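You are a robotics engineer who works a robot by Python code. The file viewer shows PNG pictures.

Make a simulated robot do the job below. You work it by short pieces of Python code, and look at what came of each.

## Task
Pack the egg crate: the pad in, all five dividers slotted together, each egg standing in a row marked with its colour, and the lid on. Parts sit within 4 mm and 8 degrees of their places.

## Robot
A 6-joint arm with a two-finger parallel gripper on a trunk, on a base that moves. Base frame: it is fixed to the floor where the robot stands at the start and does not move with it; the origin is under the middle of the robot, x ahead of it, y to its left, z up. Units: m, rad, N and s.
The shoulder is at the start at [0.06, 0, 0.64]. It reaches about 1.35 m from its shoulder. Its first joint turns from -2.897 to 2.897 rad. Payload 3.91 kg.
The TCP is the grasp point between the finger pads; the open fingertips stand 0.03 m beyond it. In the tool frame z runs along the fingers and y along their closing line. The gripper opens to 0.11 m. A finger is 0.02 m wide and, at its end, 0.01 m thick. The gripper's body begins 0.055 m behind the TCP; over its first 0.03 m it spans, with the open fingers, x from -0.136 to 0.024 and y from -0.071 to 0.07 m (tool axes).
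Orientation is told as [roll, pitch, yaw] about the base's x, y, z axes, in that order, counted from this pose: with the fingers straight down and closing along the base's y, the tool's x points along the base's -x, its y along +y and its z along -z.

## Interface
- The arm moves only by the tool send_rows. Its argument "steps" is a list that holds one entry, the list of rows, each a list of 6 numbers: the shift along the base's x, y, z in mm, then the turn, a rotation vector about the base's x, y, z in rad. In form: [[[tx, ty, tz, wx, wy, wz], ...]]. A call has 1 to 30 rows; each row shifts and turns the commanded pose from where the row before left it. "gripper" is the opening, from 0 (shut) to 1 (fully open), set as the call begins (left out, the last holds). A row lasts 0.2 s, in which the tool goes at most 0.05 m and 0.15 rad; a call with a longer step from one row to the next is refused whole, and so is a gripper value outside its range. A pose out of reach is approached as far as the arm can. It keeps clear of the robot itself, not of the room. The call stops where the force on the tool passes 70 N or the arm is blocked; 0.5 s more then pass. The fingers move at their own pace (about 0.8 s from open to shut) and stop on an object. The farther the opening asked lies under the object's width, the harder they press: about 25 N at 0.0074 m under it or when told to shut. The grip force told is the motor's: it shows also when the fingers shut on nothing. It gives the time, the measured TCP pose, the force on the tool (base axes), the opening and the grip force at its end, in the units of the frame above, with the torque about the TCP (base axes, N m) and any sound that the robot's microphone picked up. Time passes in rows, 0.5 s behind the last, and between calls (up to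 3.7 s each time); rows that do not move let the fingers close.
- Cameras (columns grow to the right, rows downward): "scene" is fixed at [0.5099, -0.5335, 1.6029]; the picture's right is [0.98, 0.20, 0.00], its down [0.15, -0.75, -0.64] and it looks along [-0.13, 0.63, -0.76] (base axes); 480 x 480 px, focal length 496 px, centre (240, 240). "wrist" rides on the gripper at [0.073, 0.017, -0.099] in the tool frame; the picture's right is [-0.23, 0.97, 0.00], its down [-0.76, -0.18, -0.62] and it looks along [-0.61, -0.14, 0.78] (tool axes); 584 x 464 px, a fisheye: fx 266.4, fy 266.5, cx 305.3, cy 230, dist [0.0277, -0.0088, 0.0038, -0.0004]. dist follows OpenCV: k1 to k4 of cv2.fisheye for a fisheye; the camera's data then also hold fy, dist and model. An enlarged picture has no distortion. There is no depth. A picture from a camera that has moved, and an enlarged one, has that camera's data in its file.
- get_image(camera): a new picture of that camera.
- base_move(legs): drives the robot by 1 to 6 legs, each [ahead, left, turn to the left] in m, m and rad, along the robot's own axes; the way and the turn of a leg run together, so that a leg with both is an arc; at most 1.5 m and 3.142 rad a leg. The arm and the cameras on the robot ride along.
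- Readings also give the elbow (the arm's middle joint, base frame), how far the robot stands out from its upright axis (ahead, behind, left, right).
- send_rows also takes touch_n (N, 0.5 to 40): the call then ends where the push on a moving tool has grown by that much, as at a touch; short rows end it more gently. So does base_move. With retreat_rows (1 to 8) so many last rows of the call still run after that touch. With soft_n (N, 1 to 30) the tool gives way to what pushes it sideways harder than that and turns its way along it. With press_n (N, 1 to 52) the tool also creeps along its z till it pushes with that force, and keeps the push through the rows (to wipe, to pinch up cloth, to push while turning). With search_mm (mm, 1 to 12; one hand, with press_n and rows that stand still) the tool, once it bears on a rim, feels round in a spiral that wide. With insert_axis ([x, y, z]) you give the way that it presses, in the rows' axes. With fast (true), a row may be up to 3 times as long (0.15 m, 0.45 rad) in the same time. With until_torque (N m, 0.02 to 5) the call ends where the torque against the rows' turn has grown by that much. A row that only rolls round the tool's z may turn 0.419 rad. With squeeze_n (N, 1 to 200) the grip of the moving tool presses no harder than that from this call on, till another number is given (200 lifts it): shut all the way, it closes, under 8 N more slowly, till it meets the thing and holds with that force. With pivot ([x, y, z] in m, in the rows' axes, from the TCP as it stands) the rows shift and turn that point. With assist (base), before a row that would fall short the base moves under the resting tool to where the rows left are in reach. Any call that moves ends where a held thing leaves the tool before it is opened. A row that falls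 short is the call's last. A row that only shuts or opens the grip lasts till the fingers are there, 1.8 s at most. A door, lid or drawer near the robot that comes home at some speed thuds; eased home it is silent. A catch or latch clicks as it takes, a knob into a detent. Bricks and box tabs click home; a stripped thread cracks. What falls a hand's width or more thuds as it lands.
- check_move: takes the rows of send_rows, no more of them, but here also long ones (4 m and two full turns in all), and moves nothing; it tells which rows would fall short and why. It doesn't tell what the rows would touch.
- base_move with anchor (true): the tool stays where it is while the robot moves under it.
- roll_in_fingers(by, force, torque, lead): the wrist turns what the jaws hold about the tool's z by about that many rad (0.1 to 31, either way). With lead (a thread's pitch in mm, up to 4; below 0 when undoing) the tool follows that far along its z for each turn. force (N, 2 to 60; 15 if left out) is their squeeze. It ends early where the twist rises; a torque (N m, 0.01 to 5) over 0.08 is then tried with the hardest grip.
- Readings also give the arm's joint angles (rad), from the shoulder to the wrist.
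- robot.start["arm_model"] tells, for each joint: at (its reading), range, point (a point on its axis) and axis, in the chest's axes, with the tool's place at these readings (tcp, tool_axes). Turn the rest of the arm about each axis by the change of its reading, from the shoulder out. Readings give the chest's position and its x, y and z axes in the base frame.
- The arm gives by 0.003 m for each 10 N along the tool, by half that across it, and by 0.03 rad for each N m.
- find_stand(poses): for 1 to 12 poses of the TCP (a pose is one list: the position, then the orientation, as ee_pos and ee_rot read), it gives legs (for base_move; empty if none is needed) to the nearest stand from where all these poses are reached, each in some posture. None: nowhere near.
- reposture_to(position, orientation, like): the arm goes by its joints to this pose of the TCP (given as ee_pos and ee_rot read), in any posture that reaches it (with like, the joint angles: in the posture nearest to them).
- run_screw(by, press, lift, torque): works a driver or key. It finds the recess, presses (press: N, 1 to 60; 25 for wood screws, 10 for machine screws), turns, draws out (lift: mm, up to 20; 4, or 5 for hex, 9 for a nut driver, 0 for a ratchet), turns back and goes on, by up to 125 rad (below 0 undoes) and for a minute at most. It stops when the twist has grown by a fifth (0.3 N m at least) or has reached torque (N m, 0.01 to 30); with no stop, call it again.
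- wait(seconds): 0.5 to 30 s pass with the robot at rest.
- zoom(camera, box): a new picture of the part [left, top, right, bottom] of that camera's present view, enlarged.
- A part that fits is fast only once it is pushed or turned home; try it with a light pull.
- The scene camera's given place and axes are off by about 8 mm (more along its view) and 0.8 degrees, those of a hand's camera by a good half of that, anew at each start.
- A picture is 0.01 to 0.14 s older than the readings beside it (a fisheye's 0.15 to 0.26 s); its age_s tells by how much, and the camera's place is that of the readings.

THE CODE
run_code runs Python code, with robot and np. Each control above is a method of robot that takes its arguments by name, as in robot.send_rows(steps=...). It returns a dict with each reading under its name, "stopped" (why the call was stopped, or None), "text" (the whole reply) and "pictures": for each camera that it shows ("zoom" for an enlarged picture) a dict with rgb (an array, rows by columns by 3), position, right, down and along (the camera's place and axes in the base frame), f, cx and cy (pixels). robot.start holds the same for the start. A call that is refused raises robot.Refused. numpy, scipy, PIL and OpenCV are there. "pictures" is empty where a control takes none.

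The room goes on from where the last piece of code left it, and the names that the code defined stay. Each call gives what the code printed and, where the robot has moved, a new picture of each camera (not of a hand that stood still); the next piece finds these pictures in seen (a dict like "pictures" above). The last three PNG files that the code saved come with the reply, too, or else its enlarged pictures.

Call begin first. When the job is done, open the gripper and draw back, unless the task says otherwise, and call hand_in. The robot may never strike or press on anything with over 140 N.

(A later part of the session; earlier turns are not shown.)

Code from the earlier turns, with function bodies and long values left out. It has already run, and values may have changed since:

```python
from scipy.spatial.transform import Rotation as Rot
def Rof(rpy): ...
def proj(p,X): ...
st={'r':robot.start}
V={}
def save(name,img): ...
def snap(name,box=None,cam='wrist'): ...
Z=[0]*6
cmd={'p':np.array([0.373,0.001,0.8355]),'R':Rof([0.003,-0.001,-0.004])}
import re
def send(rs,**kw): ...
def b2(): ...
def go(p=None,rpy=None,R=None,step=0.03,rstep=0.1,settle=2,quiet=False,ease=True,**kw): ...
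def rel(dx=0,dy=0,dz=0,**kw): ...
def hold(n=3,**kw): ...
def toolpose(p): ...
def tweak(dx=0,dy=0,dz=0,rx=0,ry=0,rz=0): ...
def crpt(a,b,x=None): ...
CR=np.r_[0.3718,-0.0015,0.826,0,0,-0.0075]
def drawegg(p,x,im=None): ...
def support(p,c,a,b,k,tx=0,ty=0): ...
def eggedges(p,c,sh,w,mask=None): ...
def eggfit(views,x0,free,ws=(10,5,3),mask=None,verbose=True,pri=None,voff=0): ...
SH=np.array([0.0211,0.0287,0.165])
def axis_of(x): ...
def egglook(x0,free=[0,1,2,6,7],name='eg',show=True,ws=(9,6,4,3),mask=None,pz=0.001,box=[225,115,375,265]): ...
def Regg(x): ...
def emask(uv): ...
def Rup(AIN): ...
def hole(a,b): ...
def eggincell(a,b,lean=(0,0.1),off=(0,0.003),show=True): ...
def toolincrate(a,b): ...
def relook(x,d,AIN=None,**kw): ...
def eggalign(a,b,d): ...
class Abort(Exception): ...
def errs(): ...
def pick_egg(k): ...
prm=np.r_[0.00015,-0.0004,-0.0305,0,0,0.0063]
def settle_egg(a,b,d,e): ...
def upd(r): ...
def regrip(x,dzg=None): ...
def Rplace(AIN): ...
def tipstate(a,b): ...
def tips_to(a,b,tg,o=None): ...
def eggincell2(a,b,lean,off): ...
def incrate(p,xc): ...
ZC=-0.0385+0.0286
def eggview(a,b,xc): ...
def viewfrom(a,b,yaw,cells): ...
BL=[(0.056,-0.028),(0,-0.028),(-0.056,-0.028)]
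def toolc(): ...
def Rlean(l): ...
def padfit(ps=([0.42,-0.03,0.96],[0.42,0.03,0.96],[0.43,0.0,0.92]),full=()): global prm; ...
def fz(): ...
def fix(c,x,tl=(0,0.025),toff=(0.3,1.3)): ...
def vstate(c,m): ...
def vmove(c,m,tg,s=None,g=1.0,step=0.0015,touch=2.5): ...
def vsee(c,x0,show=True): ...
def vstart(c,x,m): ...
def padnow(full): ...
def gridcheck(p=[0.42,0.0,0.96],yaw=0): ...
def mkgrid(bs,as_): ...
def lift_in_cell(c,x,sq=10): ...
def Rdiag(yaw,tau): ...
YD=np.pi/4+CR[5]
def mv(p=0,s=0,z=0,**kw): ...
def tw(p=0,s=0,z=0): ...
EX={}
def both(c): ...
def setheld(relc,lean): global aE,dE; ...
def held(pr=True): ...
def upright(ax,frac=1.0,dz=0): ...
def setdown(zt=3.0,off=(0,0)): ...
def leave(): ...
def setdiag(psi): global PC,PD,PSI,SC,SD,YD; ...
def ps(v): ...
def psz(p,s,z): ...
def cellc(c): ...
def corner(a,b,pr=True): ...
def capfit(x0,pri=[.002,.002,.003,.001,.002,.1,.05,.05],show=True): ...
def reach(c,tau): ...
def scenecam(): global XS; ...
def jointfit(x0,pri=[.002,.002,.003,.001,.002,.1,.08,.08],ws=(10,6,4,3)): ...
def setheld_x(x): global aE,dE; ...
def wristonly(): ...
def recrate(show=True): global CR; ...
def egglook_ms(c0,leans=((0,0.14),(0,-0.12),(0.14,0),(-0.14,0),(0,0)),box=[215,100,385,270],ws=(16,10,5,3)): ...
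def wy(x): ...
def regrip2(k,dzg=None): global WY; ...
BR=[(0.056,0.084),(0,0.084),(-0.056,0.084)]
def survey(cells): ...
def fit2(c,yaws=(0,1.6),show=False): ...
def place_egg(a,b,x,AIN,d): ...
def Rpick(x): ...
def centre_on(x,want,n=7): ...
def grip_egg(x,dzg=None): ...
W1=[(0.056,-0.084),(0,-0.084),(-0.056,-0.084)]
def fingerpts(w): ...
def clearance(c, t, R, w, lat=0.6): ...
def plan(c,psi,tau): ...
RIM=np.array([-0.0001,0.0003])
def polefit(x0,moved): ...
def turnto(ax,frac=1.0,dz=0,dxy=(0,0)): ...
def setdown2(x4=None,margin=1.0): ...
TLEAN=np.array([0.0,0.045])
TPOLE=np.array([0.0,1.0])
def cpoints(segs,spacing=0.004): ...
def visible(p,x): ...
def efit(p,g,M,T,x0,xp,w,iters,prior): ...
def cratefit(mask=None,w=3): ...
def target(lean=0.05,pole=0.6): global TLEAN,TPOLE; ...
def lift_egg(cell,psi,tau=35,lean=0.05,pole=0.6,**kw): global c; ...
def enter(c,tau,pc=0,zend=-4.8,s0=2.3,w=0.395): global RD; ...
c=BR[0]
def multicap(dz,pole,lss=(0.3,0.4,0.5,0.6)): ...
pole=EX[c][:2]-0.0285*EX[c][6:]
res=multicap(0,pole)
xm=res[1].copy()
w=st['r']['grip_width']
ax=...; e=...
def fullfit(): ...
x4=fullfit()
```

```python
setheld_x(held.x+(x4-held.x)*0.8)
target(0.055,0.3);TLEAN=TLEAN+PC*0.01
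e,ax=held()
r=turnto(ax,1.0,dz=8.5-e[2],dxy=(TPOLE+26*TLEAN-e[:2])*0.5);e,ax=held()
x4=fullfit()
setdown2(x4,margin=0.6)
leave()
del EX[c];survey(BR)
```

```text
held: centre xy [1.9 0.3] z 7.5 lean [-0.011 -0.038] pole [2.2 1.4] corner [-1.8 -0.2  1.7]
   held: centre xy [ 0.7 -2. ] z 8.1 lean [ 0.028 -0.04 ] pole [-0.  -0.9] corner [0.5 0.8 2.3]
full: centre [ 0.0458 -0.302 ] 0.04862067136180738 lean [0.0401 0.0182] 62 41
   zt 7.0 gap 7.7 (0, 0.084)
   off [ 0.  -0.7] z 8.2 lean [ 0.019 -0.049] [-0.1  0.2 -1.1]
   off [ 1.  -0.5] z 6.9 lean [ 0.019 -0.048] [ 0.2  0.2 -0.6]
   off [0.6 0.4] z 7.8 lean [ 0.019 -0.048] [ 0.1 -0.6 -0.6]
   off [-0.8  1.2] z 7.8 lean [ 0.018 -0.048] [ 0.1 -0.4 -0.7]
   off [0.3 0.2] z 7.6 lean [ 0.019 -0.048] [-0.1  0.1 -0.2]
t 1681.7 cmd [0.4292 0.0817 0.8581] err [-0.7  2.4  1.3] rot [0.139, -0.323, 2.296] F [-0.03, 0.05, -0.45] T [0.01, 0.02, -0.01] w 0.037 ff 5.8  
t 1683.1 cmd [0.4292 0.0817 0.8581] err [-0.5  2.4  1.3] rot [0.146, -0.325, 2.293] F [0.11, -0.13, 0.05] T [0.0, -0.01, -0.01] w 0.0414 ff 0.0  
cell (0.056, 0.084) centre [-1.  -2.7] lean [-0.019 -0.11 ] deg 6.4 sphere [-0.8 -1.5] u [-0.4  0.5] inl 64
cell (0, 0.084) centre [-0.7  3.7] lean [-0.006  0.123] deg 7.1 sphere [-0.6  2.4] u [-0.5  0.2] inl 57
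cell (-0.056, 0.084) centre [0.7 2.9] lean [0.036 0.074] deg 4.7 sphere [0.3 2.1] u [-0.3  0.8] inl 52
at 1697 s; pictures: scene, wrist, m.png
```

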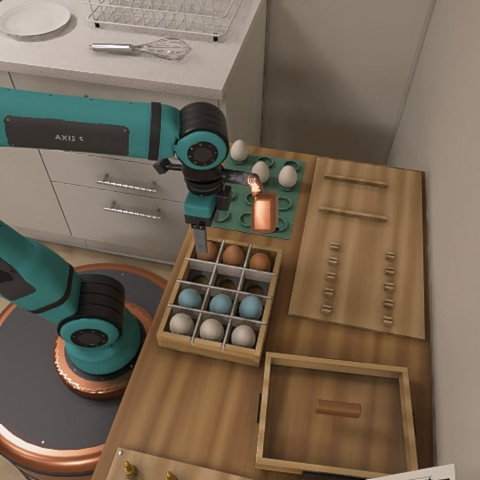

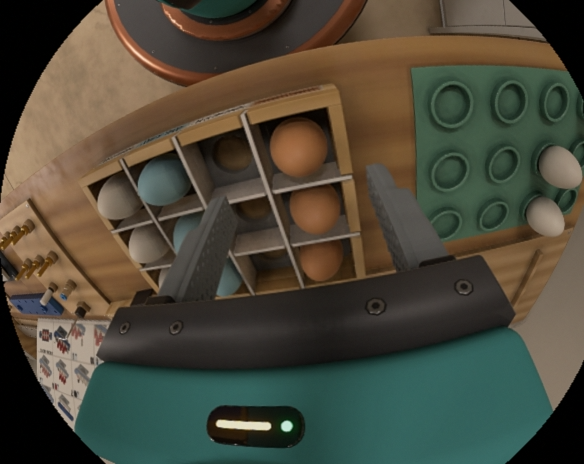

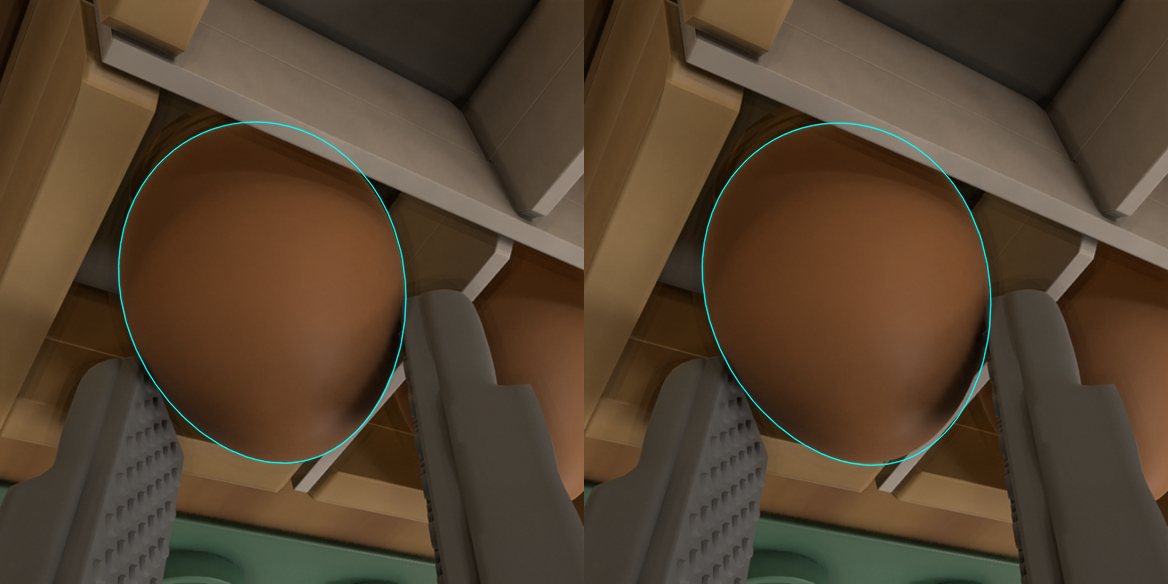

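```python
survey(BL[::-1]+W1)
x4=lift_egg(BL[2],np.pi/4,tau=36,lean=0.05,pole=0.6,s0=2.3,zend=-5.2)
setdown2(x4,margin=0.9)
leave()
del EX[c];survey([c])
```

```text
cell (-0.056, -0.028) centre [-3.3 -3. ] lean [-0.146 -0.159] deg 12.4 sphere [-1.7 -1.3] u [0.9 1.6] inl 65
cell (0, -0.028) centre [ 2.4 -2.6] lean [ 0.12  -0.132] deg 10.2 sphere [ 1.1 -1.2] u [-1.1  1.2] inl 72
cell (0.056, -0.028) centre [1.6 4.2] lean [0.079 0.181] deg 11.3 sphere [0.8 2.3] u [-0.7 -0.9] inl 72
cell (0.056, -0.084) centre [ 0.2 -2.9] lean [ 0.013 -0.149] deg 8.6 sphere [ 0.1 -1.3] u [-0.1  1.4] inl 72
cell (0, -0.084) centre [-2.5 -2.7] lean [-0.1   -0.114] deg 8.7 sphere [-1.4 -1.5] u [0.4 0.6] inl 66
cell (-0.056, -0.084) centre [-2.9 -2.7] lean [-0.118 -0.13 ] deg 10.0 sphere [-1.7 -1.4] u [0.5 1. ] inl 70
   corner p,s,z [ 1.6  0.5 30.6] crate [ 0.371  -0.0043  0.8263 -0.0025]
   in [-2.1  2.1  4.2] (308, 389) 
   in [ 0.2  2.  -0.4] (290, 369) 
   in [-0.4  2.7 -2.4] (304, 359) 
   in [-0.4  2.3 -4.5] (258, 331) 
   in [ 0.8  2.2 -5.2] (254, 334) 
t 1728.6 cmd [ 0.3038 -0.0412  0.8511] err [ 0.2  4.1 -1. ] rot [-0.01, -0.631, 0.781] F [0.7, -0.04, 0.82] T [-0.02, -0.07, -0.01] w 0.0375 ff 5.5  
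   corner p,s,z [ 0.2  1.9 -5.7] crate [ 0.3707 -0.003   0.8275 -0.0029]
   fit (273, 352)
   gripped: centre p,s [1.5 4.5] z -0.5 lean p,s [0.032 0.218] expected s 0.216 pole shift [-0.1  0. ] inl 29 31
t 1729.9 cmd [ 0.3038 -0.0412  0.8556] err [ 0.5  2.6 -0.2] rot [-0.006, -0.631, 0.779] F [0.1, -0.04, -0.5] T [0.0, 0.01, -0.02] w 0.0375 ff 5.6  
   held: centre xy [-4.6 -2.3] z 4.0 lean [-0.173 -0.131] pole [0.3 1.4] corner [ 0.8  2.7 -1.2]
   held: centre xy [-4.2 -2.7] z 4.9 lean [-0.113 -0.096] pole [-1. -0.] corner [ 0.1  2.5 -0.5]
   held: centre xy [-2.4 -2.2] z 4.2 lean [-0.038 -0.031] pole [-1.4 -1.3] corner [-0.8  0.4 -1.5]
wrist only: centre [ 0.1059 -0.5533] -0.01652520238757879 lean [-0.0113  0.0725] 44 37
   zt 4.8 gap 5.7 (0, -0.028)
   off [-1.  -1.1] z 4.2 lean [-0.033 -0.035] [-0.1 -0.3 -0.5]
   off [-0.9 -0.7] z 3.6 lean [-0.034 -0.036] [-0.7  0.3 -0.7]
   off [-0.8 -0.3] z 5.0 lean [-0.034 -0.036] [ 0.3  0.5 -0.8]
   off [0.4 0.3] z 5.2 lean [-0.034 -0.036] [-0.4  0.4 -0.2]
   off [-0.6  0.6] z 4.5 lean [-0.033 -0.036] [ 0.8 -0.4 -1. ]
   off [-0.1  0.1] z 4.7 lean [-0.034 -0.036] [-0.2 -0.5 -1.2]
t 1738.3 cmd [ 0.3119 -0.036   0.8571] err [ 1.   1.9 -0.8] rot [0.02, -0.462, 0.767] F [0.11, 0.0, -0.39] T [-0.01, -0.01, 0.02] w 0.0375 ff 5.3  
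t 1739.7 cmd [ 0.3119 -0.036   0.8571] err [ 0.5  3.5 -0.8] rot [0.023, -0.454, 0.766] F [0.08, -0.03, -0.04] T [-0.01, -0.03, 0.01] w 0.0415 ff 0.1  
cell (-0.056, -0.028) centre [-1.9 -3.3] lean [-0.038 -0.148] deg 8.7 sphere [-1.5 -1.7] u [-0.8  0.9] inl 69
at 1747 s; pictures: scene, wrist, m.png, m2.png
```

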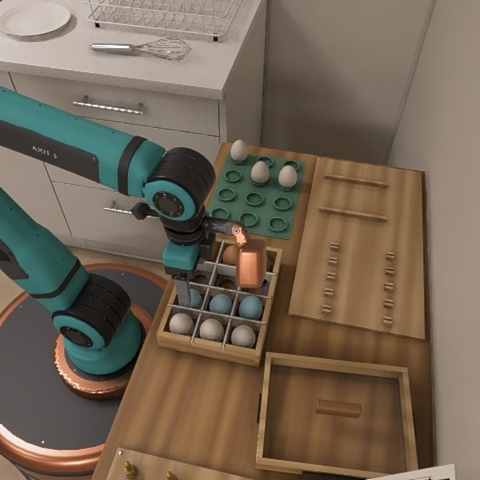

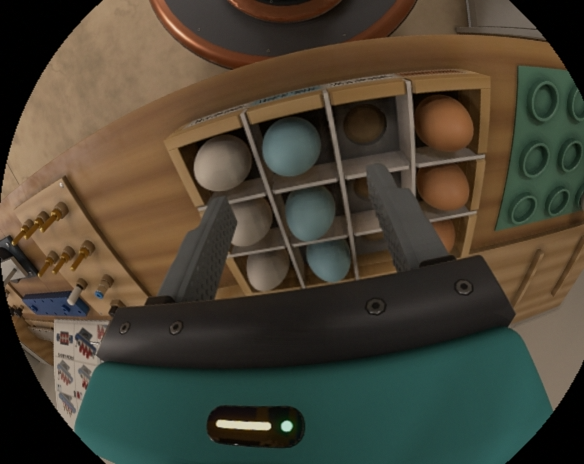

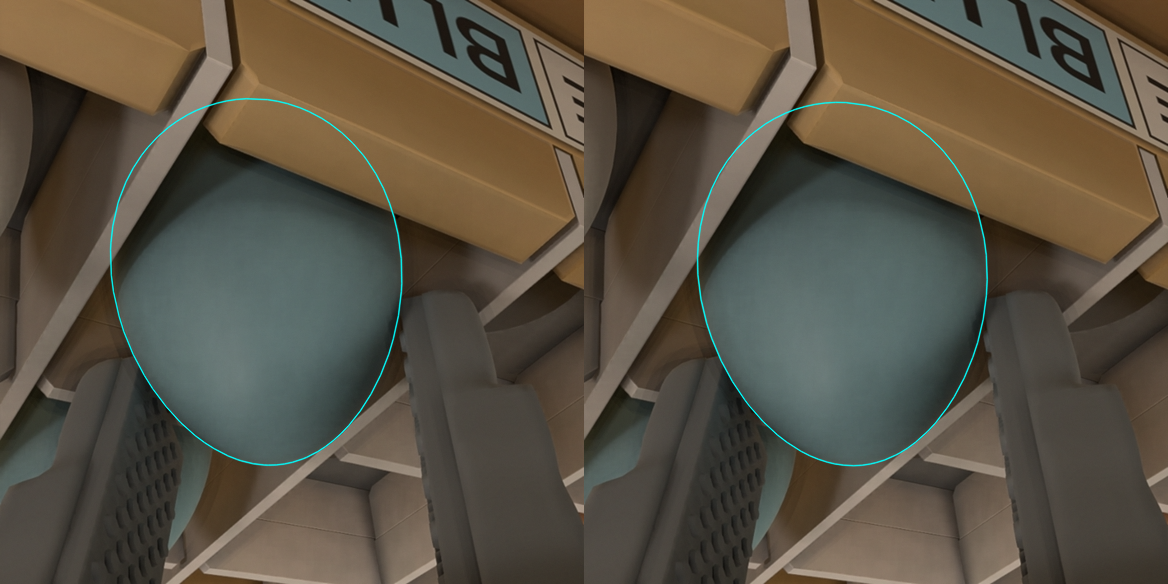

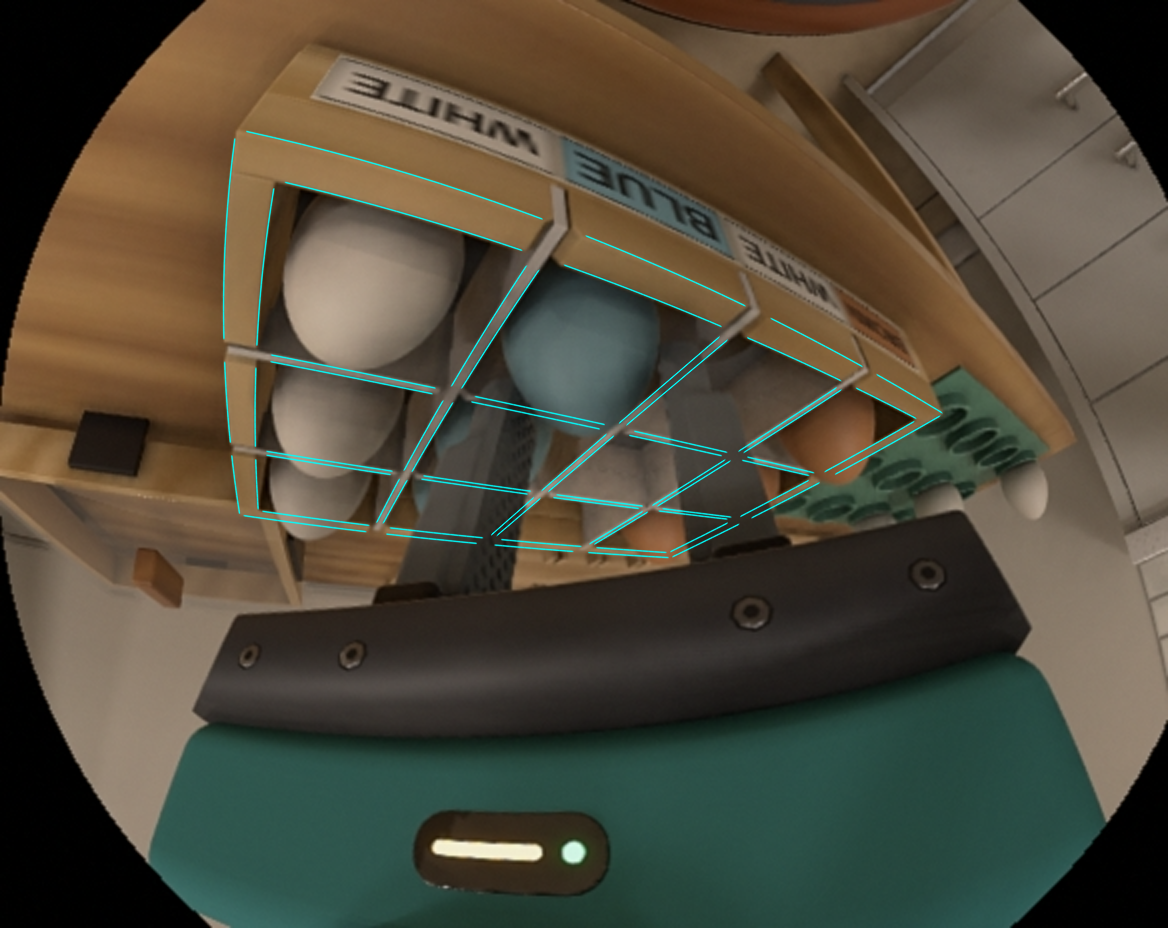

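```python
def tipc():
    xc=cratefit();t,Rt=toolpose(V['al']);corner.xc=xc
    return Rot.from_euler('xyz',xc[3:]).inv().apply(t+Rt@np.array([0,-0.0006,0.030])-xc[:3])
def seeegg(x0,pole=None,show=False):
    xc=corner.xc;s=incrate(snap('z',[225,105,375,245]),xc);h=np.array(hole(*c))
    x,n,ni=eggfit([(s,2)],x0,[0,1,2,6,7],ws=(10,6,4,3),verbose=False,pri=[.002,.002,0.0002,.001,.002,.1,.05,.05],voff=0.0004)
    o=(x[:2]-h)*1000
    print('   egg centre',np.round(o,1),'lean',np.round(x[6:],3),'sphere',np.round(o-10.5*x[6:],1),'u',np.round(o-28.5*x[6:],1),'inl',ni,n,'w',st['r']['grip_width'],'ff',st['r']['finger_force'],np.round(st['r'].get('mean force') or [0,0,0],1))
    seeegg.im=drawegg(s,np.r_[x[:3]+eggfit.off[0],x[3:]]);return x
def over(cell,n=None,ztip=2.2):
    global c,NF
    c=cell;x=EX[c];NF=-x[6:]/np.linalg.norm(x[6:]) if n is None else np.array(n)/np.linalg.norm(n)
    yaw=np.arctan2(NF[1],NF[0]);yaw=(yaw+np.pi/2)%np.pi-np.pi/2
    if yaw<-1.2: yaw+=np.pi
    tg=np.r_[x[:2]+(0.0099+ztip/1000)*x[6:],ztip/1000]
    P=crpt(*tg[:2])+[-0.002,0.001,0.03+tg[2]]
    if cmd['p'][2]<0.9: go([cmd['p'][0],cmd['p'][1],0.905],step=0.012,settle=0,quiet=True)
    go([P[0],P[1],0.905],[0,0,yaw+CR[5]],gripper=0.385,step=0.02,rstep=0.1,settle=0,quiet=True)
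    go(P+[0,0,0.022],step=0.008,settle=3,quiet=True)
    for dz in (8,2.0):
        e=(tipc()-tg)*1000
        r=rel(dx=-e[0]*0.8,dy=-e[1]*0.8,dz=dz-e[2],step=0.004,touch_n=1.5,quiet=True,ease=False)
    for i in range(6):
        e=(tipc()-tg)*1000;lat=e[0]*-NF[1]+e[1]*NF[0];print('   tip off',np.round(e,1))
        if abs(lat)<0.5 and np.hypot(*e[:2])<1.5 and -0.8<e[2]<0.8: break
        tweak(dx=-e[0]*0.55,dy=-e[1]*0.55,dz=-e[2]*0.55)
    return seeegg(x)
k=BL[2];viewfrom(*k,1.3,[k]);EX[k]=fit2(k,(0,1.3))
x=over(k)
send([Z]*10,gripper=0.0,squeeze_n=1.5);b2()
t0=tipc();x=seeegg(x);save('m',seeegg.im)
```

```text
cell (-0.056, -0.028) centre [-1.8 -3.5] lean [-0.037 -0.141] deg 8.4 sphere [-1.4 -2. ] u [-0.7  0.5] inl 134
   tip off [ 0.7 -0.   3.8]
   tip off [-0.3 -0.2  1.7]
   tip off [-0.3  1.2  0.2]
   tip off [-1.   0.1  0.7]
   tip off [-0.9  0.1  0.6]
   tip off [ 0.4  0.5 -0.7]
   egg centre [-1.  -3.7] lean [-0.048 -0.119] sphere [-0.5 -2.4] u [ 0.4 -0.3] inl 54 68 w 0.042 ff 0.0 [-0.1  0.2  0.2]
t 1764.2 cmd [ 0.3109 -0.0393  0.8581] err [ 0.5  3.2 -0.3] rot [-0.005, -0.001, 1.307] F [0.09, -0.05, 0.32] T [0.0, 0.01, 0.0] w 0.033 ff 2.0  
   egg centre [-1.3 -3.5] lean [-0.057 -0.116] sphere [-0.7 -2.3] u [ 0.4 -0.2] inl 40 59 w 0.033 ff 2.0 [ 0.1 -0.   0.3]
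at 1764 s; pictures: scene, wrist, m.png
```

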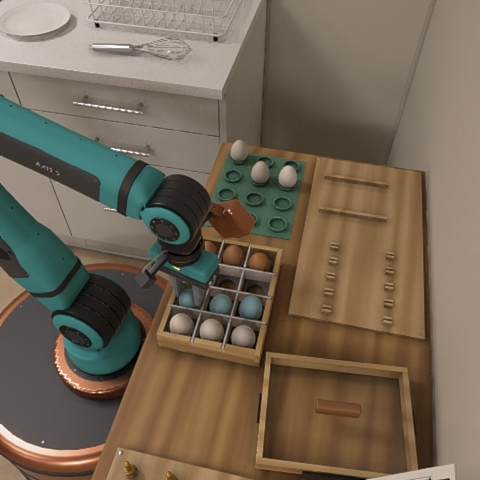

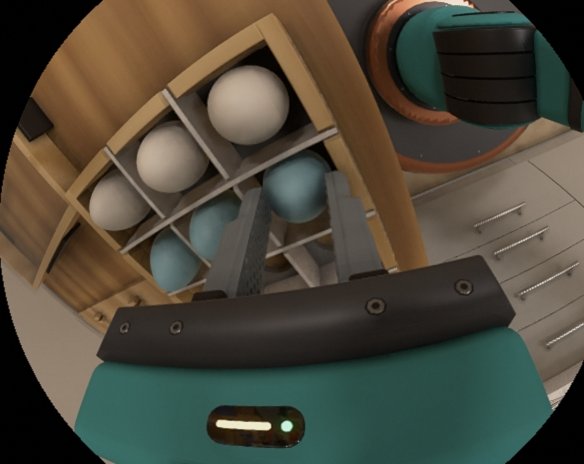

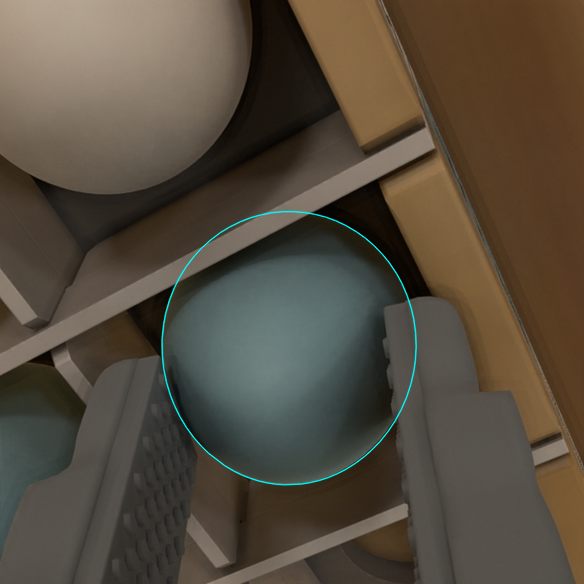

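```python
def tipover(t0,l0,lt,lat=0):
    hh=28.6+9.9+t0[2]*1000;goal=(l0+lt)*hh;NL=np.array([-NF[1],NF[0]])
    rel(dx=NF[0]*(goal-2.2),dy=NF[1]*(goal-2.2),step=0.0015,ease=False,quiet=True,settle=3)
    for i in range(12):
        dd=(tipc()-t0)*1000;al=dd[:2]@NF;la=dd[:2]@NL-lat
        print('   moved',round(al,1),'of',round(goal,1),'side',round(la,1),'z',round(dd[2],1),np.round(st['r'].get('mean force') or [0,0,0],1),st['r']['grip_width'],st['r']['finger_force'])
        if al>goal-0.45: break
        v=NF*max(0.35,(goal-al)*0.5)-NL*la*0.4;tweak(dx=v[0],dy=v[1],dz=-dd[2]*0.3)
    send([Z]*4,gripper=0.375);b2()
    rel(dz=24,step=0.006,quiet=True,settle=0)
tipover(t0,0.148,0.035)
del EX[c];viewfrom(*c,1.3,[c]);viewfrom(*c,0,[c]);fit2(c,(0,));fit2(c,(1.3,));EX[c]=fit2(c,(0,1.3),show=True)
```

```text
moved 4.2 of 7.3 side -0.6 z 2.0 [-0.7  0.   2.6] 0.0316 2.2
   moved 5.3 of 7.3 side -0.4 z 2.0 [0.1 0.1 2.5] 0.0316 2.3
   moved 7.2 of 7.3 side 0.5 z 1.4 [-0.4 -0.   6.1] 0.032 3.4
t 1769.1 cmd [ 0.3124 -0.0318  0.8569] err [2.2 3.3 2.2] rot [-0.002, 0.0, 1.306] F [0.12, 0.13, 0.25] T [-0.01, 0.03, 0.02] w 0.0408 ff 0.1  
cell (-0.056, -0.028) centre [-2.7 -4. ] lean [-0.087 -0.194] deg 12.2 sphere [-1.8 -1.9] u [-0.2  1.5] inl 65
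cell (-0.056, -0.028) centre [-2.3 -4.3] lean [-0.078 -0.145] deg 9.4 sphere [-1.5 -2.8] u [-0.1 -0.2] inl 62
cell (-0.056, -0.028) centre [-2.6 -4.2] lean [-0.085 -0.19 ] deg 11.9 sphere [-1.7 -2.3] u [-0.2  1.2] inl 127
at 1777 s; pictures: scene, wrist, m.png
```

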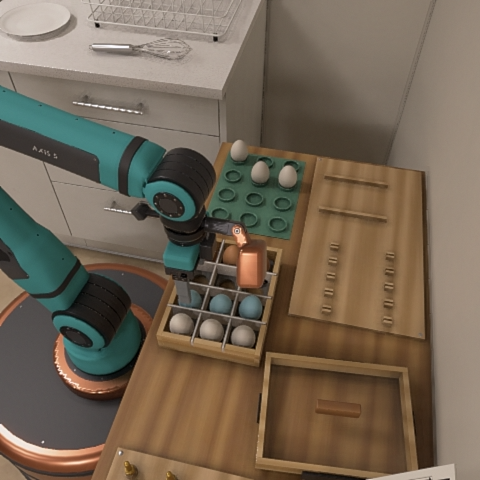

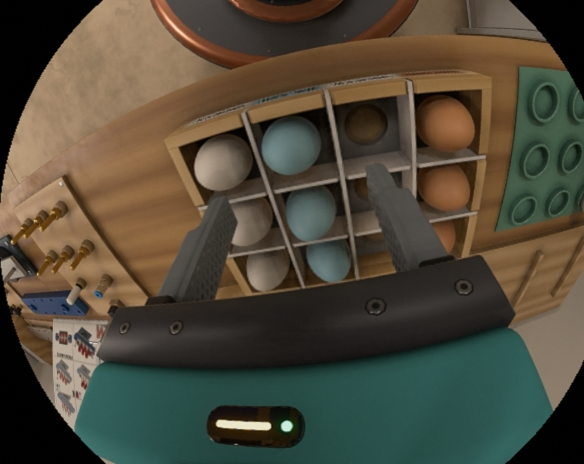

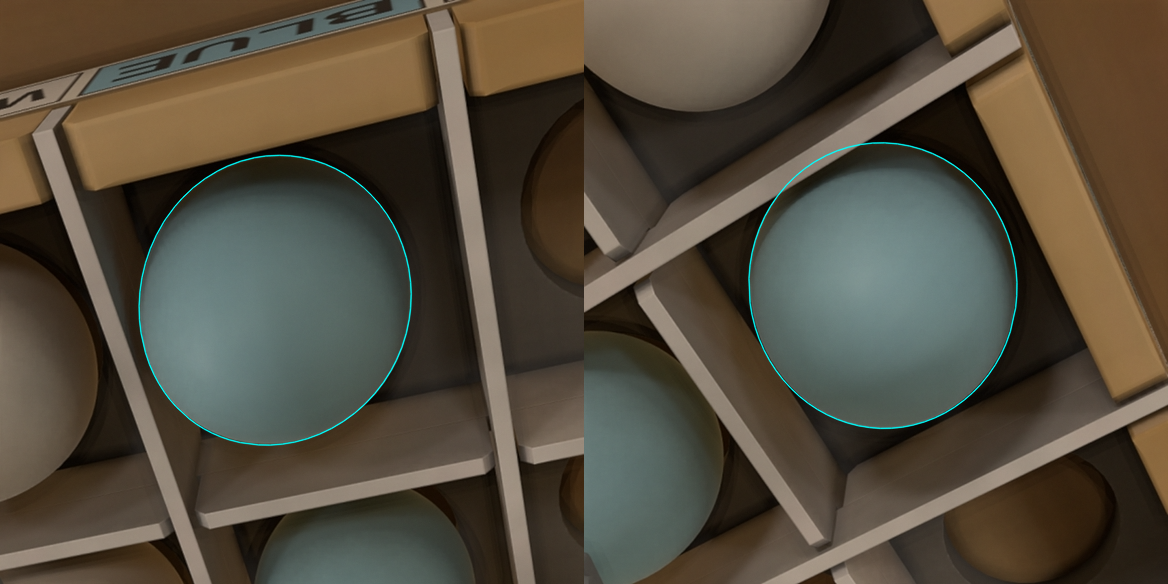

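```python
p0=prm.copy()
recrate(False)
padfit(full=BL+BR+W1);print(p0,prm)
survey(BR+BL[::-1]+W1)
```

```text
fit [ 0.3685 -0.0037  0.8259  0.0025 -0.002  -0.0044] n 517 inl 511 med 0.24
fit [ 0.37   -0.0039  0.8247  0.0031 -0.0039 -0.0049] n 533 inl 510 med 0.25
CR [ 0.3692 -0.0038  0.826   0.      0.     -0.0047]
[ 0.3715 -0.004   0.8256  0.0018 -0.0036 -0.0038] [-0.0001 -0.0004 -0.0319 -0.0003  0.0005  0.0065]
[ 0.3704 -0.0032  0.8241  0.0036 -0.0049 -0.0036] [-0.0001 -0.0007 -0.0319  0.0001  0.0002  0.0076]
[ 0.37   -0.004   0.8258  0.002  -0.0064 -0.005 ] [ 0.     -0.0005 -0.0315 -0.0001  0.0004  0.0072]
[ 0.0001 -0.0006 -0.0309  0.      0.      0.0065] [-0.0001 -0.0005 -0.0318  0.      0.      0.0071]
cell (0.056, 0.084) centre [-2.5 -2.5] lean [-0.101 -0.121] deg 9.0 sphere [-1.5 -1.2] u [0.3 1. ] inl 58
cell (0, 0.084) centre [-0.4  3.7] lean [0.    0.132] deg 7.5 sphere [-0.4  2.3] u [-0.4 -0. ] inl 56
cell (-0.056, 0.084) centre [0.5 2.7] lean [0.05  0.095] deg 6.2 sphere [0.  1.7] u [-0.9 -0. ] inl 52
cell (-0.056, -0.028) centre [-2.6 -4.1] lean [-0.088 -0.193] deg 12.2 sphere [-1.7 -2.1] u [-0.1  1.4] inl 65
cell (0, -0.028) centre [ 2.5 -2.6] lean [ 0.122 -0.136] deg 10.5 sphere [ 1.2 -1.2] u [-1.   1.3] inl 72
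cell (0.056, -0.028) centre [1.7 4.2] lean [0.08  0.194] deg 12.0 sphere [0.9 2.2] u [-0.6 -1.3] inl 71
cell (0.056, -0.084) centre [ 0.3 -2.9] lean [ 0.007 -0.153] deg 8.8 sphere [ 0.2 -1.3] u [0.1 1.4] inl 72
cell (0, -0.084) centre [-2.5 -2.8] lean [-0.108 -0.121] deg 9.3 sphere [-1.3 -1.5] u [0.6 0.7] inl 68
cell (-0.056, -0.084) centre [-2.9 -2.8] lean [-0.121 -0.134] deg 10.4 sphere [-1.6 -1.3] u [0.5 1.1] inl 66
at 1807 s; pictures: scene, wrist, m2.png
```

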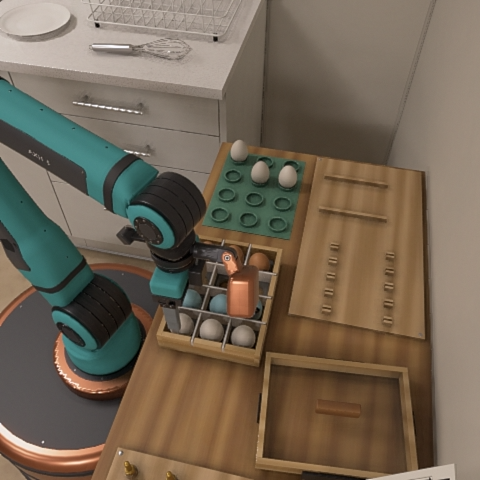

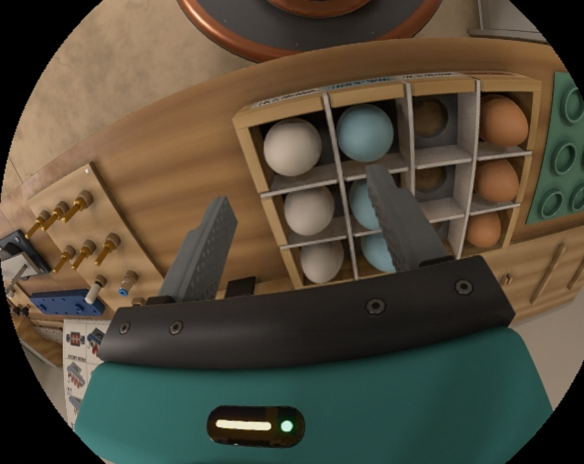

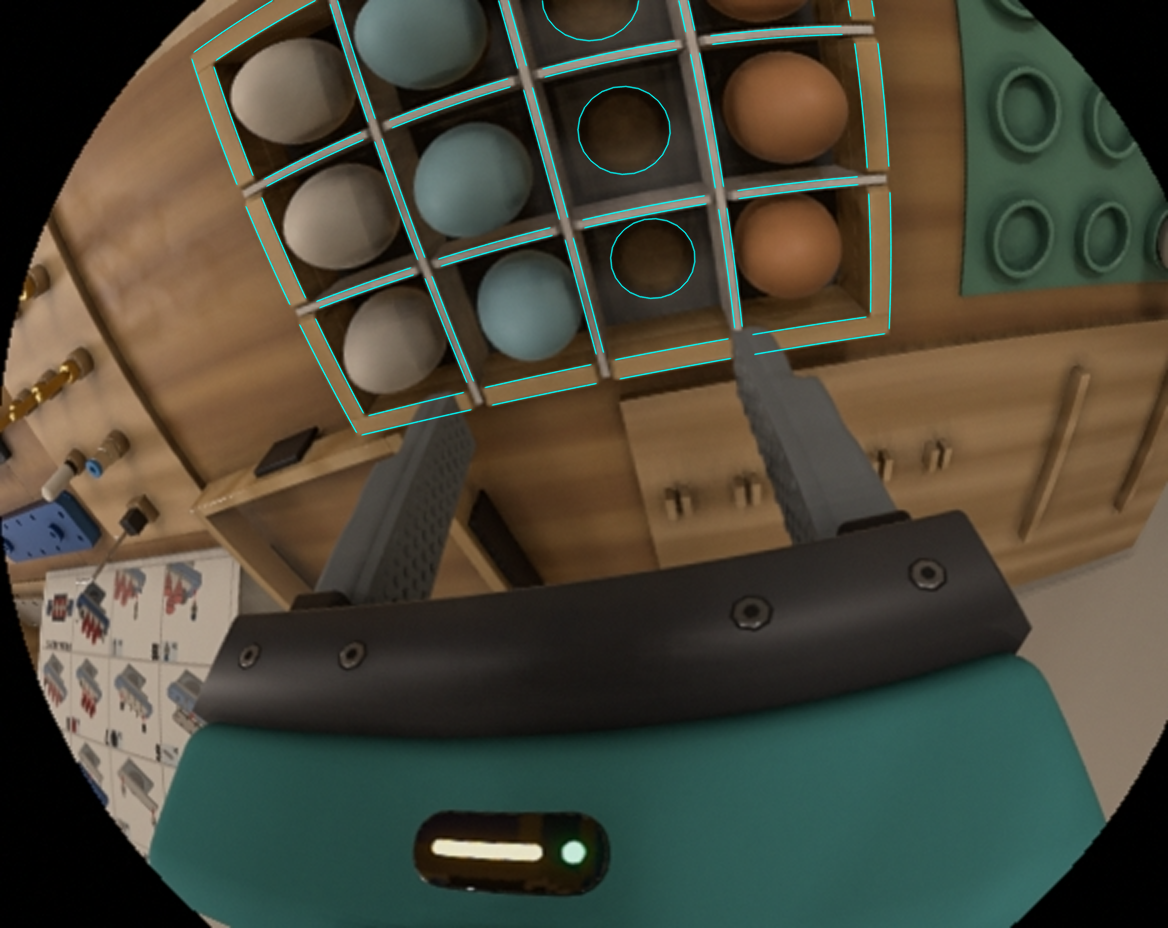

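```python
print([l for l in st['r']['text'].split('\n') if 'joint' in l])
def yawnow(): 
    v=-cmd['R'][:,0];return np.arctan2(v[1],v[0])
def yawrange(cell):
    p=crpt(*cell)+[0,0,0.033];out=[]
    R0=Rof([0,0,0]);dv=Rot.from_matrix(R0@cmd['R'].T).as_rotvec()
    for sg in (1,-1):
        rows=[list(map(float,np.r_[(p-cmd['p'])*1000,dv]))]+[[0,0,0,0,0,float(sg*np.radians(15))]]*18
        t=robot.check_move(steps=[rows])['text'];m=re.search(r'row (\d+)',t)
        out.append((sg*(int(m.group(1))-2)*15 if m else sg*270,t[:110] if m else ''))
    return out
for k in (W1[1],W1[2],BR[2],BR[0]): print(k,yawrange(k))
```

```text
['joint angles: [0.319, -0.56, 0.0, 2.314, -0.003, 1.382, -0.321]', "joints allow a turn about the tool's z of: [3.316, -2.618]"]
(0, -0.084) [(150, 'would fall short: row 12, 13, 14, 15, 16, 17, 18, 19 (row 12: joint 6 at its end (1 is at the shoulder); short'), (-180, 'would fall short: row 14, 15, 16, 17, 18, 19 (row 14: joint 6 at its end (1 is at the shoulder); short by 0.00')]
(-0.056, -0.084) [(150, 'would fall short: row 12, 13, 14, 15, 16, 17, 18, 19 (row 12: joint 6 at its end (1 is at the shoulder); short'), (-180, 'would fall short: row 14, 15, 16, 17, 18, 19 (row 14: joint 6 at its end (1 is at the shoulder); short by 0.00')]
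(-0.056, 0.084) [(180, 'would fall short: row 14, 15, 16, 17, 18, 19 (row 14: joint 6 at its end (1 is at the shoulder); short by 0.00'), (-150, 'would fall short: row 12, 13, 14, 15, 16, 17, 18, 19 (row 12: joint 6 at its end (1 is at the shoulder); short')]
(0.056, 0.084) [(180, 'would fall short: row 14, 15, 16, 17, 18, 19 (row 14: joint 6 at its end (1 is at the shoulder); short by 0.00'), (-150, 'would fall short: row 12, 13, 14, 15, 16, 17, 18, 19 (row 12: joint 6 at its end (1 is at the shoulder); short')]
at 1807 s; pictures: scene, wrist
```

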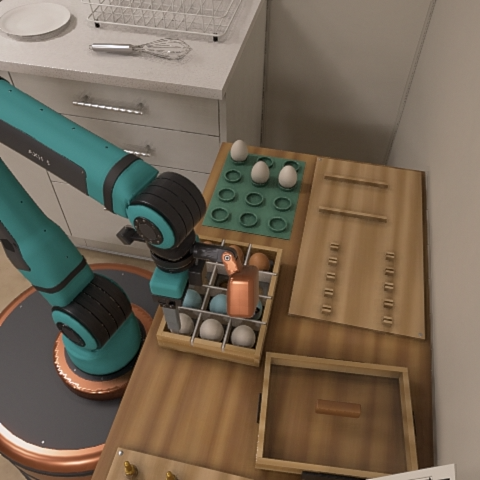

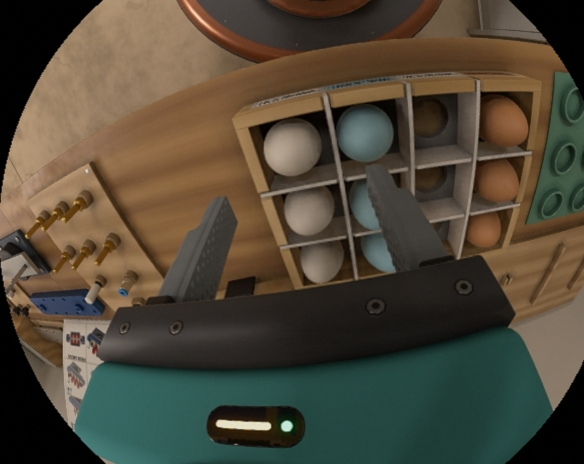

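```python
def wrap(a): return (a+np.pi)%(2*np.pi)-np.pi
def cage(cell,turn=195,sg=None,ztip=3.0,w=36.0,log=True):
    global c
    c=cell;x=EX[c];h=np.array(hole(*c));L=np.linalg.norm(x[6:]);n=x[6:]/L;H=0.0385+ztip/1000
    pole=x[:2]-0.0285*x[6:];sec=pole+H*x[6:]
    dc=0.5*(pole+(h+RIM-pole)*H/0.018)+0.5*(sec-n*0.00195*H/0.018)
    phi=np.arctan2(n[1],n[0]);mid=np.arctan2(crpt(*c)[1],crpt(*c)[0]-0.06);best=None
    for y0 in (wrap(phi),wrap(phi+np.pi)):
        for s_ in ((1,-1) if sg is None else (sg,)):
            m=max(abs(y0-mid),abs(y0+s_*np.radians(turn)-mid))
            if best is None or m<best[0]: best=(m,y0,s_)
    m,y0,s_=best;print('start yaw',round(np.degrees(y0)),'dir',s_,'max',round(np.degrees(m)),'disc centre',np.round((dc-h)*1000,1))
    if m>np.radians(164): raise Abort('range')
    tg=np.r_[dc,ztip/1000];P=crpt(*dc)+[-0.001,0.0,0.03+tg[2]]
    if cmd['p'][2]<0.9: go([cmd['p'][0],cmd['p'][1],0.905],step=0.012,settle=0,quiet=True)
    yn=yawnow()
    if abs(y0-yn)>2.5: go([P[0],P[1],0.905],[0,0,(y0+yn)/2],step=0.02,rstep=0.14,settle=0,quiet=True)
    go([P[0],P[1],0.905],[0,0,y0+CR[5]],gripper=w/110,step=0.02,rstep=0.14,settle=0,quiet=True)
    go(P+[0,0,0.023],step=0.008,settle=3,quiet=True)
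    for dz in (9,3,0.3):
        e=(tipc()-tg)*1000
        r=rel(dx=-e[0]*0.7,dy=-e[1]*0.7,dz=dz-e[2],step=0.003,touch_n=1.5,quiet=True,ease=False)
        if r['stopped']: print('   touch on the way down')
    N=int(round(turn/33))
    for i in range(N+1):
        e=(tipc()-tg)*1000;f=st['r'].get('mean force') or [0,0,0]
        if log: print('   yaw',round(np.degrees(yawnow())),'tip off',np.round(e,1),np.round(f,1),st['r']['grip_width'],cratefit.q)
        if i==N: break
        dy=s_*np.radians(turn)/N/4
        r=send([[-e[0]*0.15,-e[1]*0.15,-e[2]*0.12,0,0,dy]]*4+[Z,Z])
        if r['stopped']: print(r['stopped']);break
    hold(2,gripper=0.40)
    rel(dz=26,step=0.007,quiet=True,settle=0)
    del EX[c];viewfrom(*c,0,[c]);EX[c]=fit2(c,(0,),show=True)
cage(W1[1])
```

```text
start yaw -132 dir 1 max 116 disc centre [-1.  -0.6]
   yaw -132 tip off [0.8 0.3 0.8] [ 0.1  0.3 -0. ] 0.0358 (495, 545)
   yaw -100 tip off [-0.5  0.5  1.8] [-0.2  0.1 -0. ] 0.0358 (423, 454)
   yaw -67 tip off [-0.2 -1.1  0.4] [-0.1  0.   0.5] 0.0358 (424, 451)
   yaw -35 tip off [ 1.  -0.3 -0.3] [ 0.1 -0.3  0.2] 0.0358 (460, 494)
   yaw -2 tip off [-0.6  0.5 -1.3] [-0.3 -0.2  0.6] 0.0358 (285, 397)
   yaw 30 tip off [ 0.4 -0.4  1.6] [-0.2  0.   0.5] 0.0358 (375, 411)
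   yaw 63 tip off [0.2 0.3 0.8] [-0.3 -0.  -0.1] 0.0358 (258, 278)
t 1826.1 cmd [ 0.369  -0.0884  0.8595] err [2.  1.  0.7] rot [-0.004, -0.001, 1.091] F [-0.08, -0.29, 0.17] T [-0.01, -0.01, 0.0] w 0.0438 ff 0.0  
cell (0, -0.084) centre [ 2.6 -3.1] lean [ 0.176 -0.201] deg 15.3 sphere [ 0.8 -1. ] u [-2.4  2.6] inl 71
at 1831 s; pictures: scene, wrist, m.png
```

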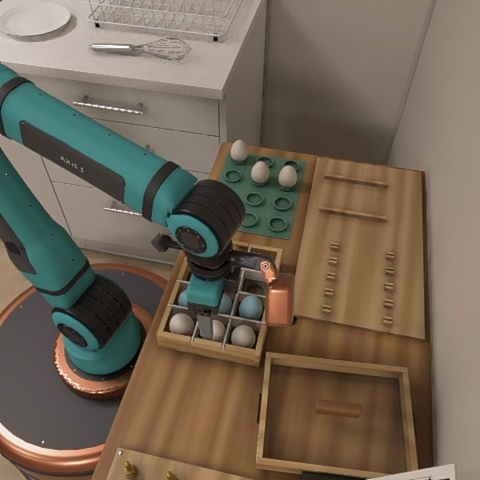

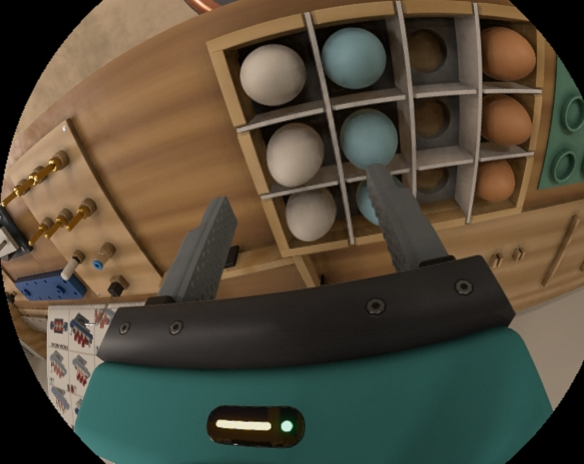

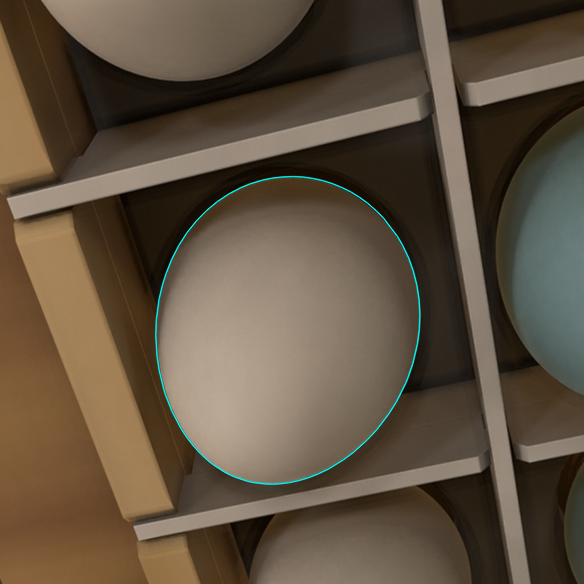

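```python
LOG=[]
def turnyaw(y1,p=None):
    yn=np.arctan2(cmd['R'][0,1]*-1,cmd['R'][1,1])
    if abs(y1-yn)>2.4:
        go([cmd['p'][0],cmd['p'][1],max(cmd['p'][2],0.925)] if p is None else p,[0,0,(y1+yn)/2],step=0.02,rstep=0.14,settle=0,quiet=True)
def setdown3(x4=None,k=0.7):
    if x4 is not None:
        dl=(x4-held.x);xm=held.x.copy();xm[:2]+=PC*(dl[:2]@PC)*k;xm[6:]+=PC*(dl[6:]@PC)*k;setheld_x(xm)
    w=st['r']['grip_width']*1000+3.6
    e,ax=held(False);xc=corner.xc;t,Rt=toolpose(V['al']);Rr=Rot.from_euler('xyz',xc[3:]).inv().as_matrix()@Rt
    h=np.array(hole(*c));ce=np.r_[h+(TPOLE+28.5*ax[:2])/1000,ZC]
    need,gap,who=clearance(c,ce-Rr@dE,Rr,w,0.0);zt=max(1.9,need+0.6)
    print('   zt',round(zt,1),'gap',round(gap,1),who)
    for i in range(18):
        e,ax=held(False);u=e[:2]-24*ax[:2]-(TPOLE+4.5*TLEAN);f=st['r'].get('mean force') or [0,0,0]
        print('   off p,s',np.round(ps(u),1),'z',round(e[2],1),'lean',np.round(ps(ax[:2]),3),np.round(f,1))
        touch=np.hypot(f[0],f[1])>1.0 or f[2]>0.6
        if abs(u@PC)<0.3 and abs(u@SC)<0.25 and e[2]<zt+0.8 and not touch: break
        if touch: zt+=0.3
        g=0.5 if np.abs(u).max()>0.6 else 0.7
        tweak(dx=-u[0]*g,dy=-u[1]*g,dz=0.6 if touch else np.clip((zt-e[2])*0.45,-1.2,0.6))
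    send([Z]*4,gripper=w/110);b2()
    setdown3.last=(ps(e[:2]-28.5*ax[:2]-RIM*1000),ps(ax[:2]),e[2])
def reseat(cell,psi,lean=0.045,pole=0.8,tau=None,s0=None,zend=-5.1):
    global c
    c=cell;setdiag(psi);target(lean,pole);x=EX[c];h=np.array(hole(*c));sec=ps(x[:2]+0.005*x[6:]-cellc(c))*1000
    ls=x[6:]@SC
    if tau is None: tau=min(42,33+0.6*np.degrees(np.hypot(*x[6:])-lean))
    if s0 is None: s0=min(sec[1]+1,6.6+(0.7 if c[0]!=0 else 0)-(-zend-0.5)*np.tan(np.radians(tau)))
    print('section',np.round(sec,1),'lean',np.round(ps(x[6:]),2),'tau',round(tau),'s0',round(s0,1))
    turnyaw(psi)
    q=enter(c,np.radians(tau),pc=sec[0]*0.8,s0=s0,zend=zend)
    if q[2]>-4.3: raise Abort('shallow')
    send([Z]*6,gripper=0.0,squeeze_n=7);b2();w=st['r']['grip_width']
    q=corner(*cellc(c));x1=polefit(x,abs(sec[0]-q[0])>1.8);setheld_x(x1)
    zl=5.5+max(0,abs(x1[6:]@PC)*25-1.5)
    r=mv(0,0,4.5,step=0.0015,ease=False,settle=2,quiet=True)
    e,ax=held()
    if st['r']['grip_width']<w-0.0005 or w<0.0362: raise Abort('slid')
    if np.linalg.norm(ax[:2]-TLEAN)>0.16:
        r=turnto(ax,0.45,dz=zl-e[2]);e,ax=held(False)
        if r['stopped']: raise Abort('touch in turn')
    r=turnto(ax,1.0,dz=zl-e[2],dxy=(TPOLE+26*TLEAN-e[:2])*0.6);e,ax=held()
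    if r['stopped']: raise Abort('touch in turn')
    if st['r']['grip_width']<w-0.0005: raise Abort('slid')
    x4=wristonly()
    setdown3(x4)
    finish_reseat()
def finish_reseat():
    rel(dz=14,step=0.0035,settle=0,quiet=True,ease=False);rel(dz=40,step=0.012,settle=0,quiet=True)
    go([crpt(*c)[0],crpt(*c)[1],0.925],[0,0,YD*0.6],step=0.015,rstep=0.12,settle=0,quiet=True)
    x0=np.r_[np.array(hole(*c))+SC*0.003,ZC,SH,SC*0.08];EX[c]=x0
    viewfrom(*c,0,[c]);x=EX[c]=fit2(c,(0,))
    u=ps((x[:2]-0.0285*x[6:]-hole(*c)-RIM)*1000)
    print('RESULT',c,'aimed pole',np.round(setdown3.last[0],1),'lean',np.round(setdown3.last[1],3),'z',round(setdown3.last[2],1),'-> pole',np.round(u,1),'lean',np.round(ps(x[6:]),3))
    LOG.append((c,PSI,setdown3.last,u,ps(x[6:])))
viewfrom(*W1[1],1.3,[W1[1]]);EX[W1[1]]=fit2(W1[1],(0,1.3))
reseat(W1[1],3*np.pi/4)
```

```text
cell (0, -0.084) centre [ 2.7 -3.3] lean [ 0.174 -0.2  ] deg 15.2 sphere [ 0.8 -1.2] u [-2.3  2.4] inl 140
section [0.1 5.8] lean [0.02 0.26] tau 41 s0 2.7
!! ["out of reach, approached as far as the arm can: row 15 (row 15: the arm would meet the robot's body; short by 0.001 m and 0.07 rad)"]
   corner p,s,z [ 0.6 -0.2 30.5] crate [ 0.3701 -0.004   0.8261 -0.0012]
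   in [0.2 3.2 4. ] (296, 364) 
   in [-0.3  3.2 -0.1] (269, 340) 
   in [ 0.7  2.7 -2.2] (244, 340) 
   in [ 1.8  3.4 -2.9] (238, 338) STOP
   in [ 1.6  3.2 -2.9] (246, 335) STOP
   in [ 0.9  2.6 -2.6] (249, 340) STOP
   in [ 1.   2.7 -2.7] (246, 337) STOP
   in [ 1.3  2.8 -3. ] (244, 344) STOP
Traceback (most recent call last):
  File "code177", line 58, in <module>
    reseat(W1[1],3*np.pi/4)
    ~~~~~~^^^^^^^^^^^^^^^^^
  File "code177", line 33, in reseat
    if q[2]>-4.3: raise Abort('shallow')
                  ^^^^^^^^^^^^^^^^^^^^^^
Abort: shallow
at 1854 s; pictures: scene, wrist, 2344_zoom.png
```

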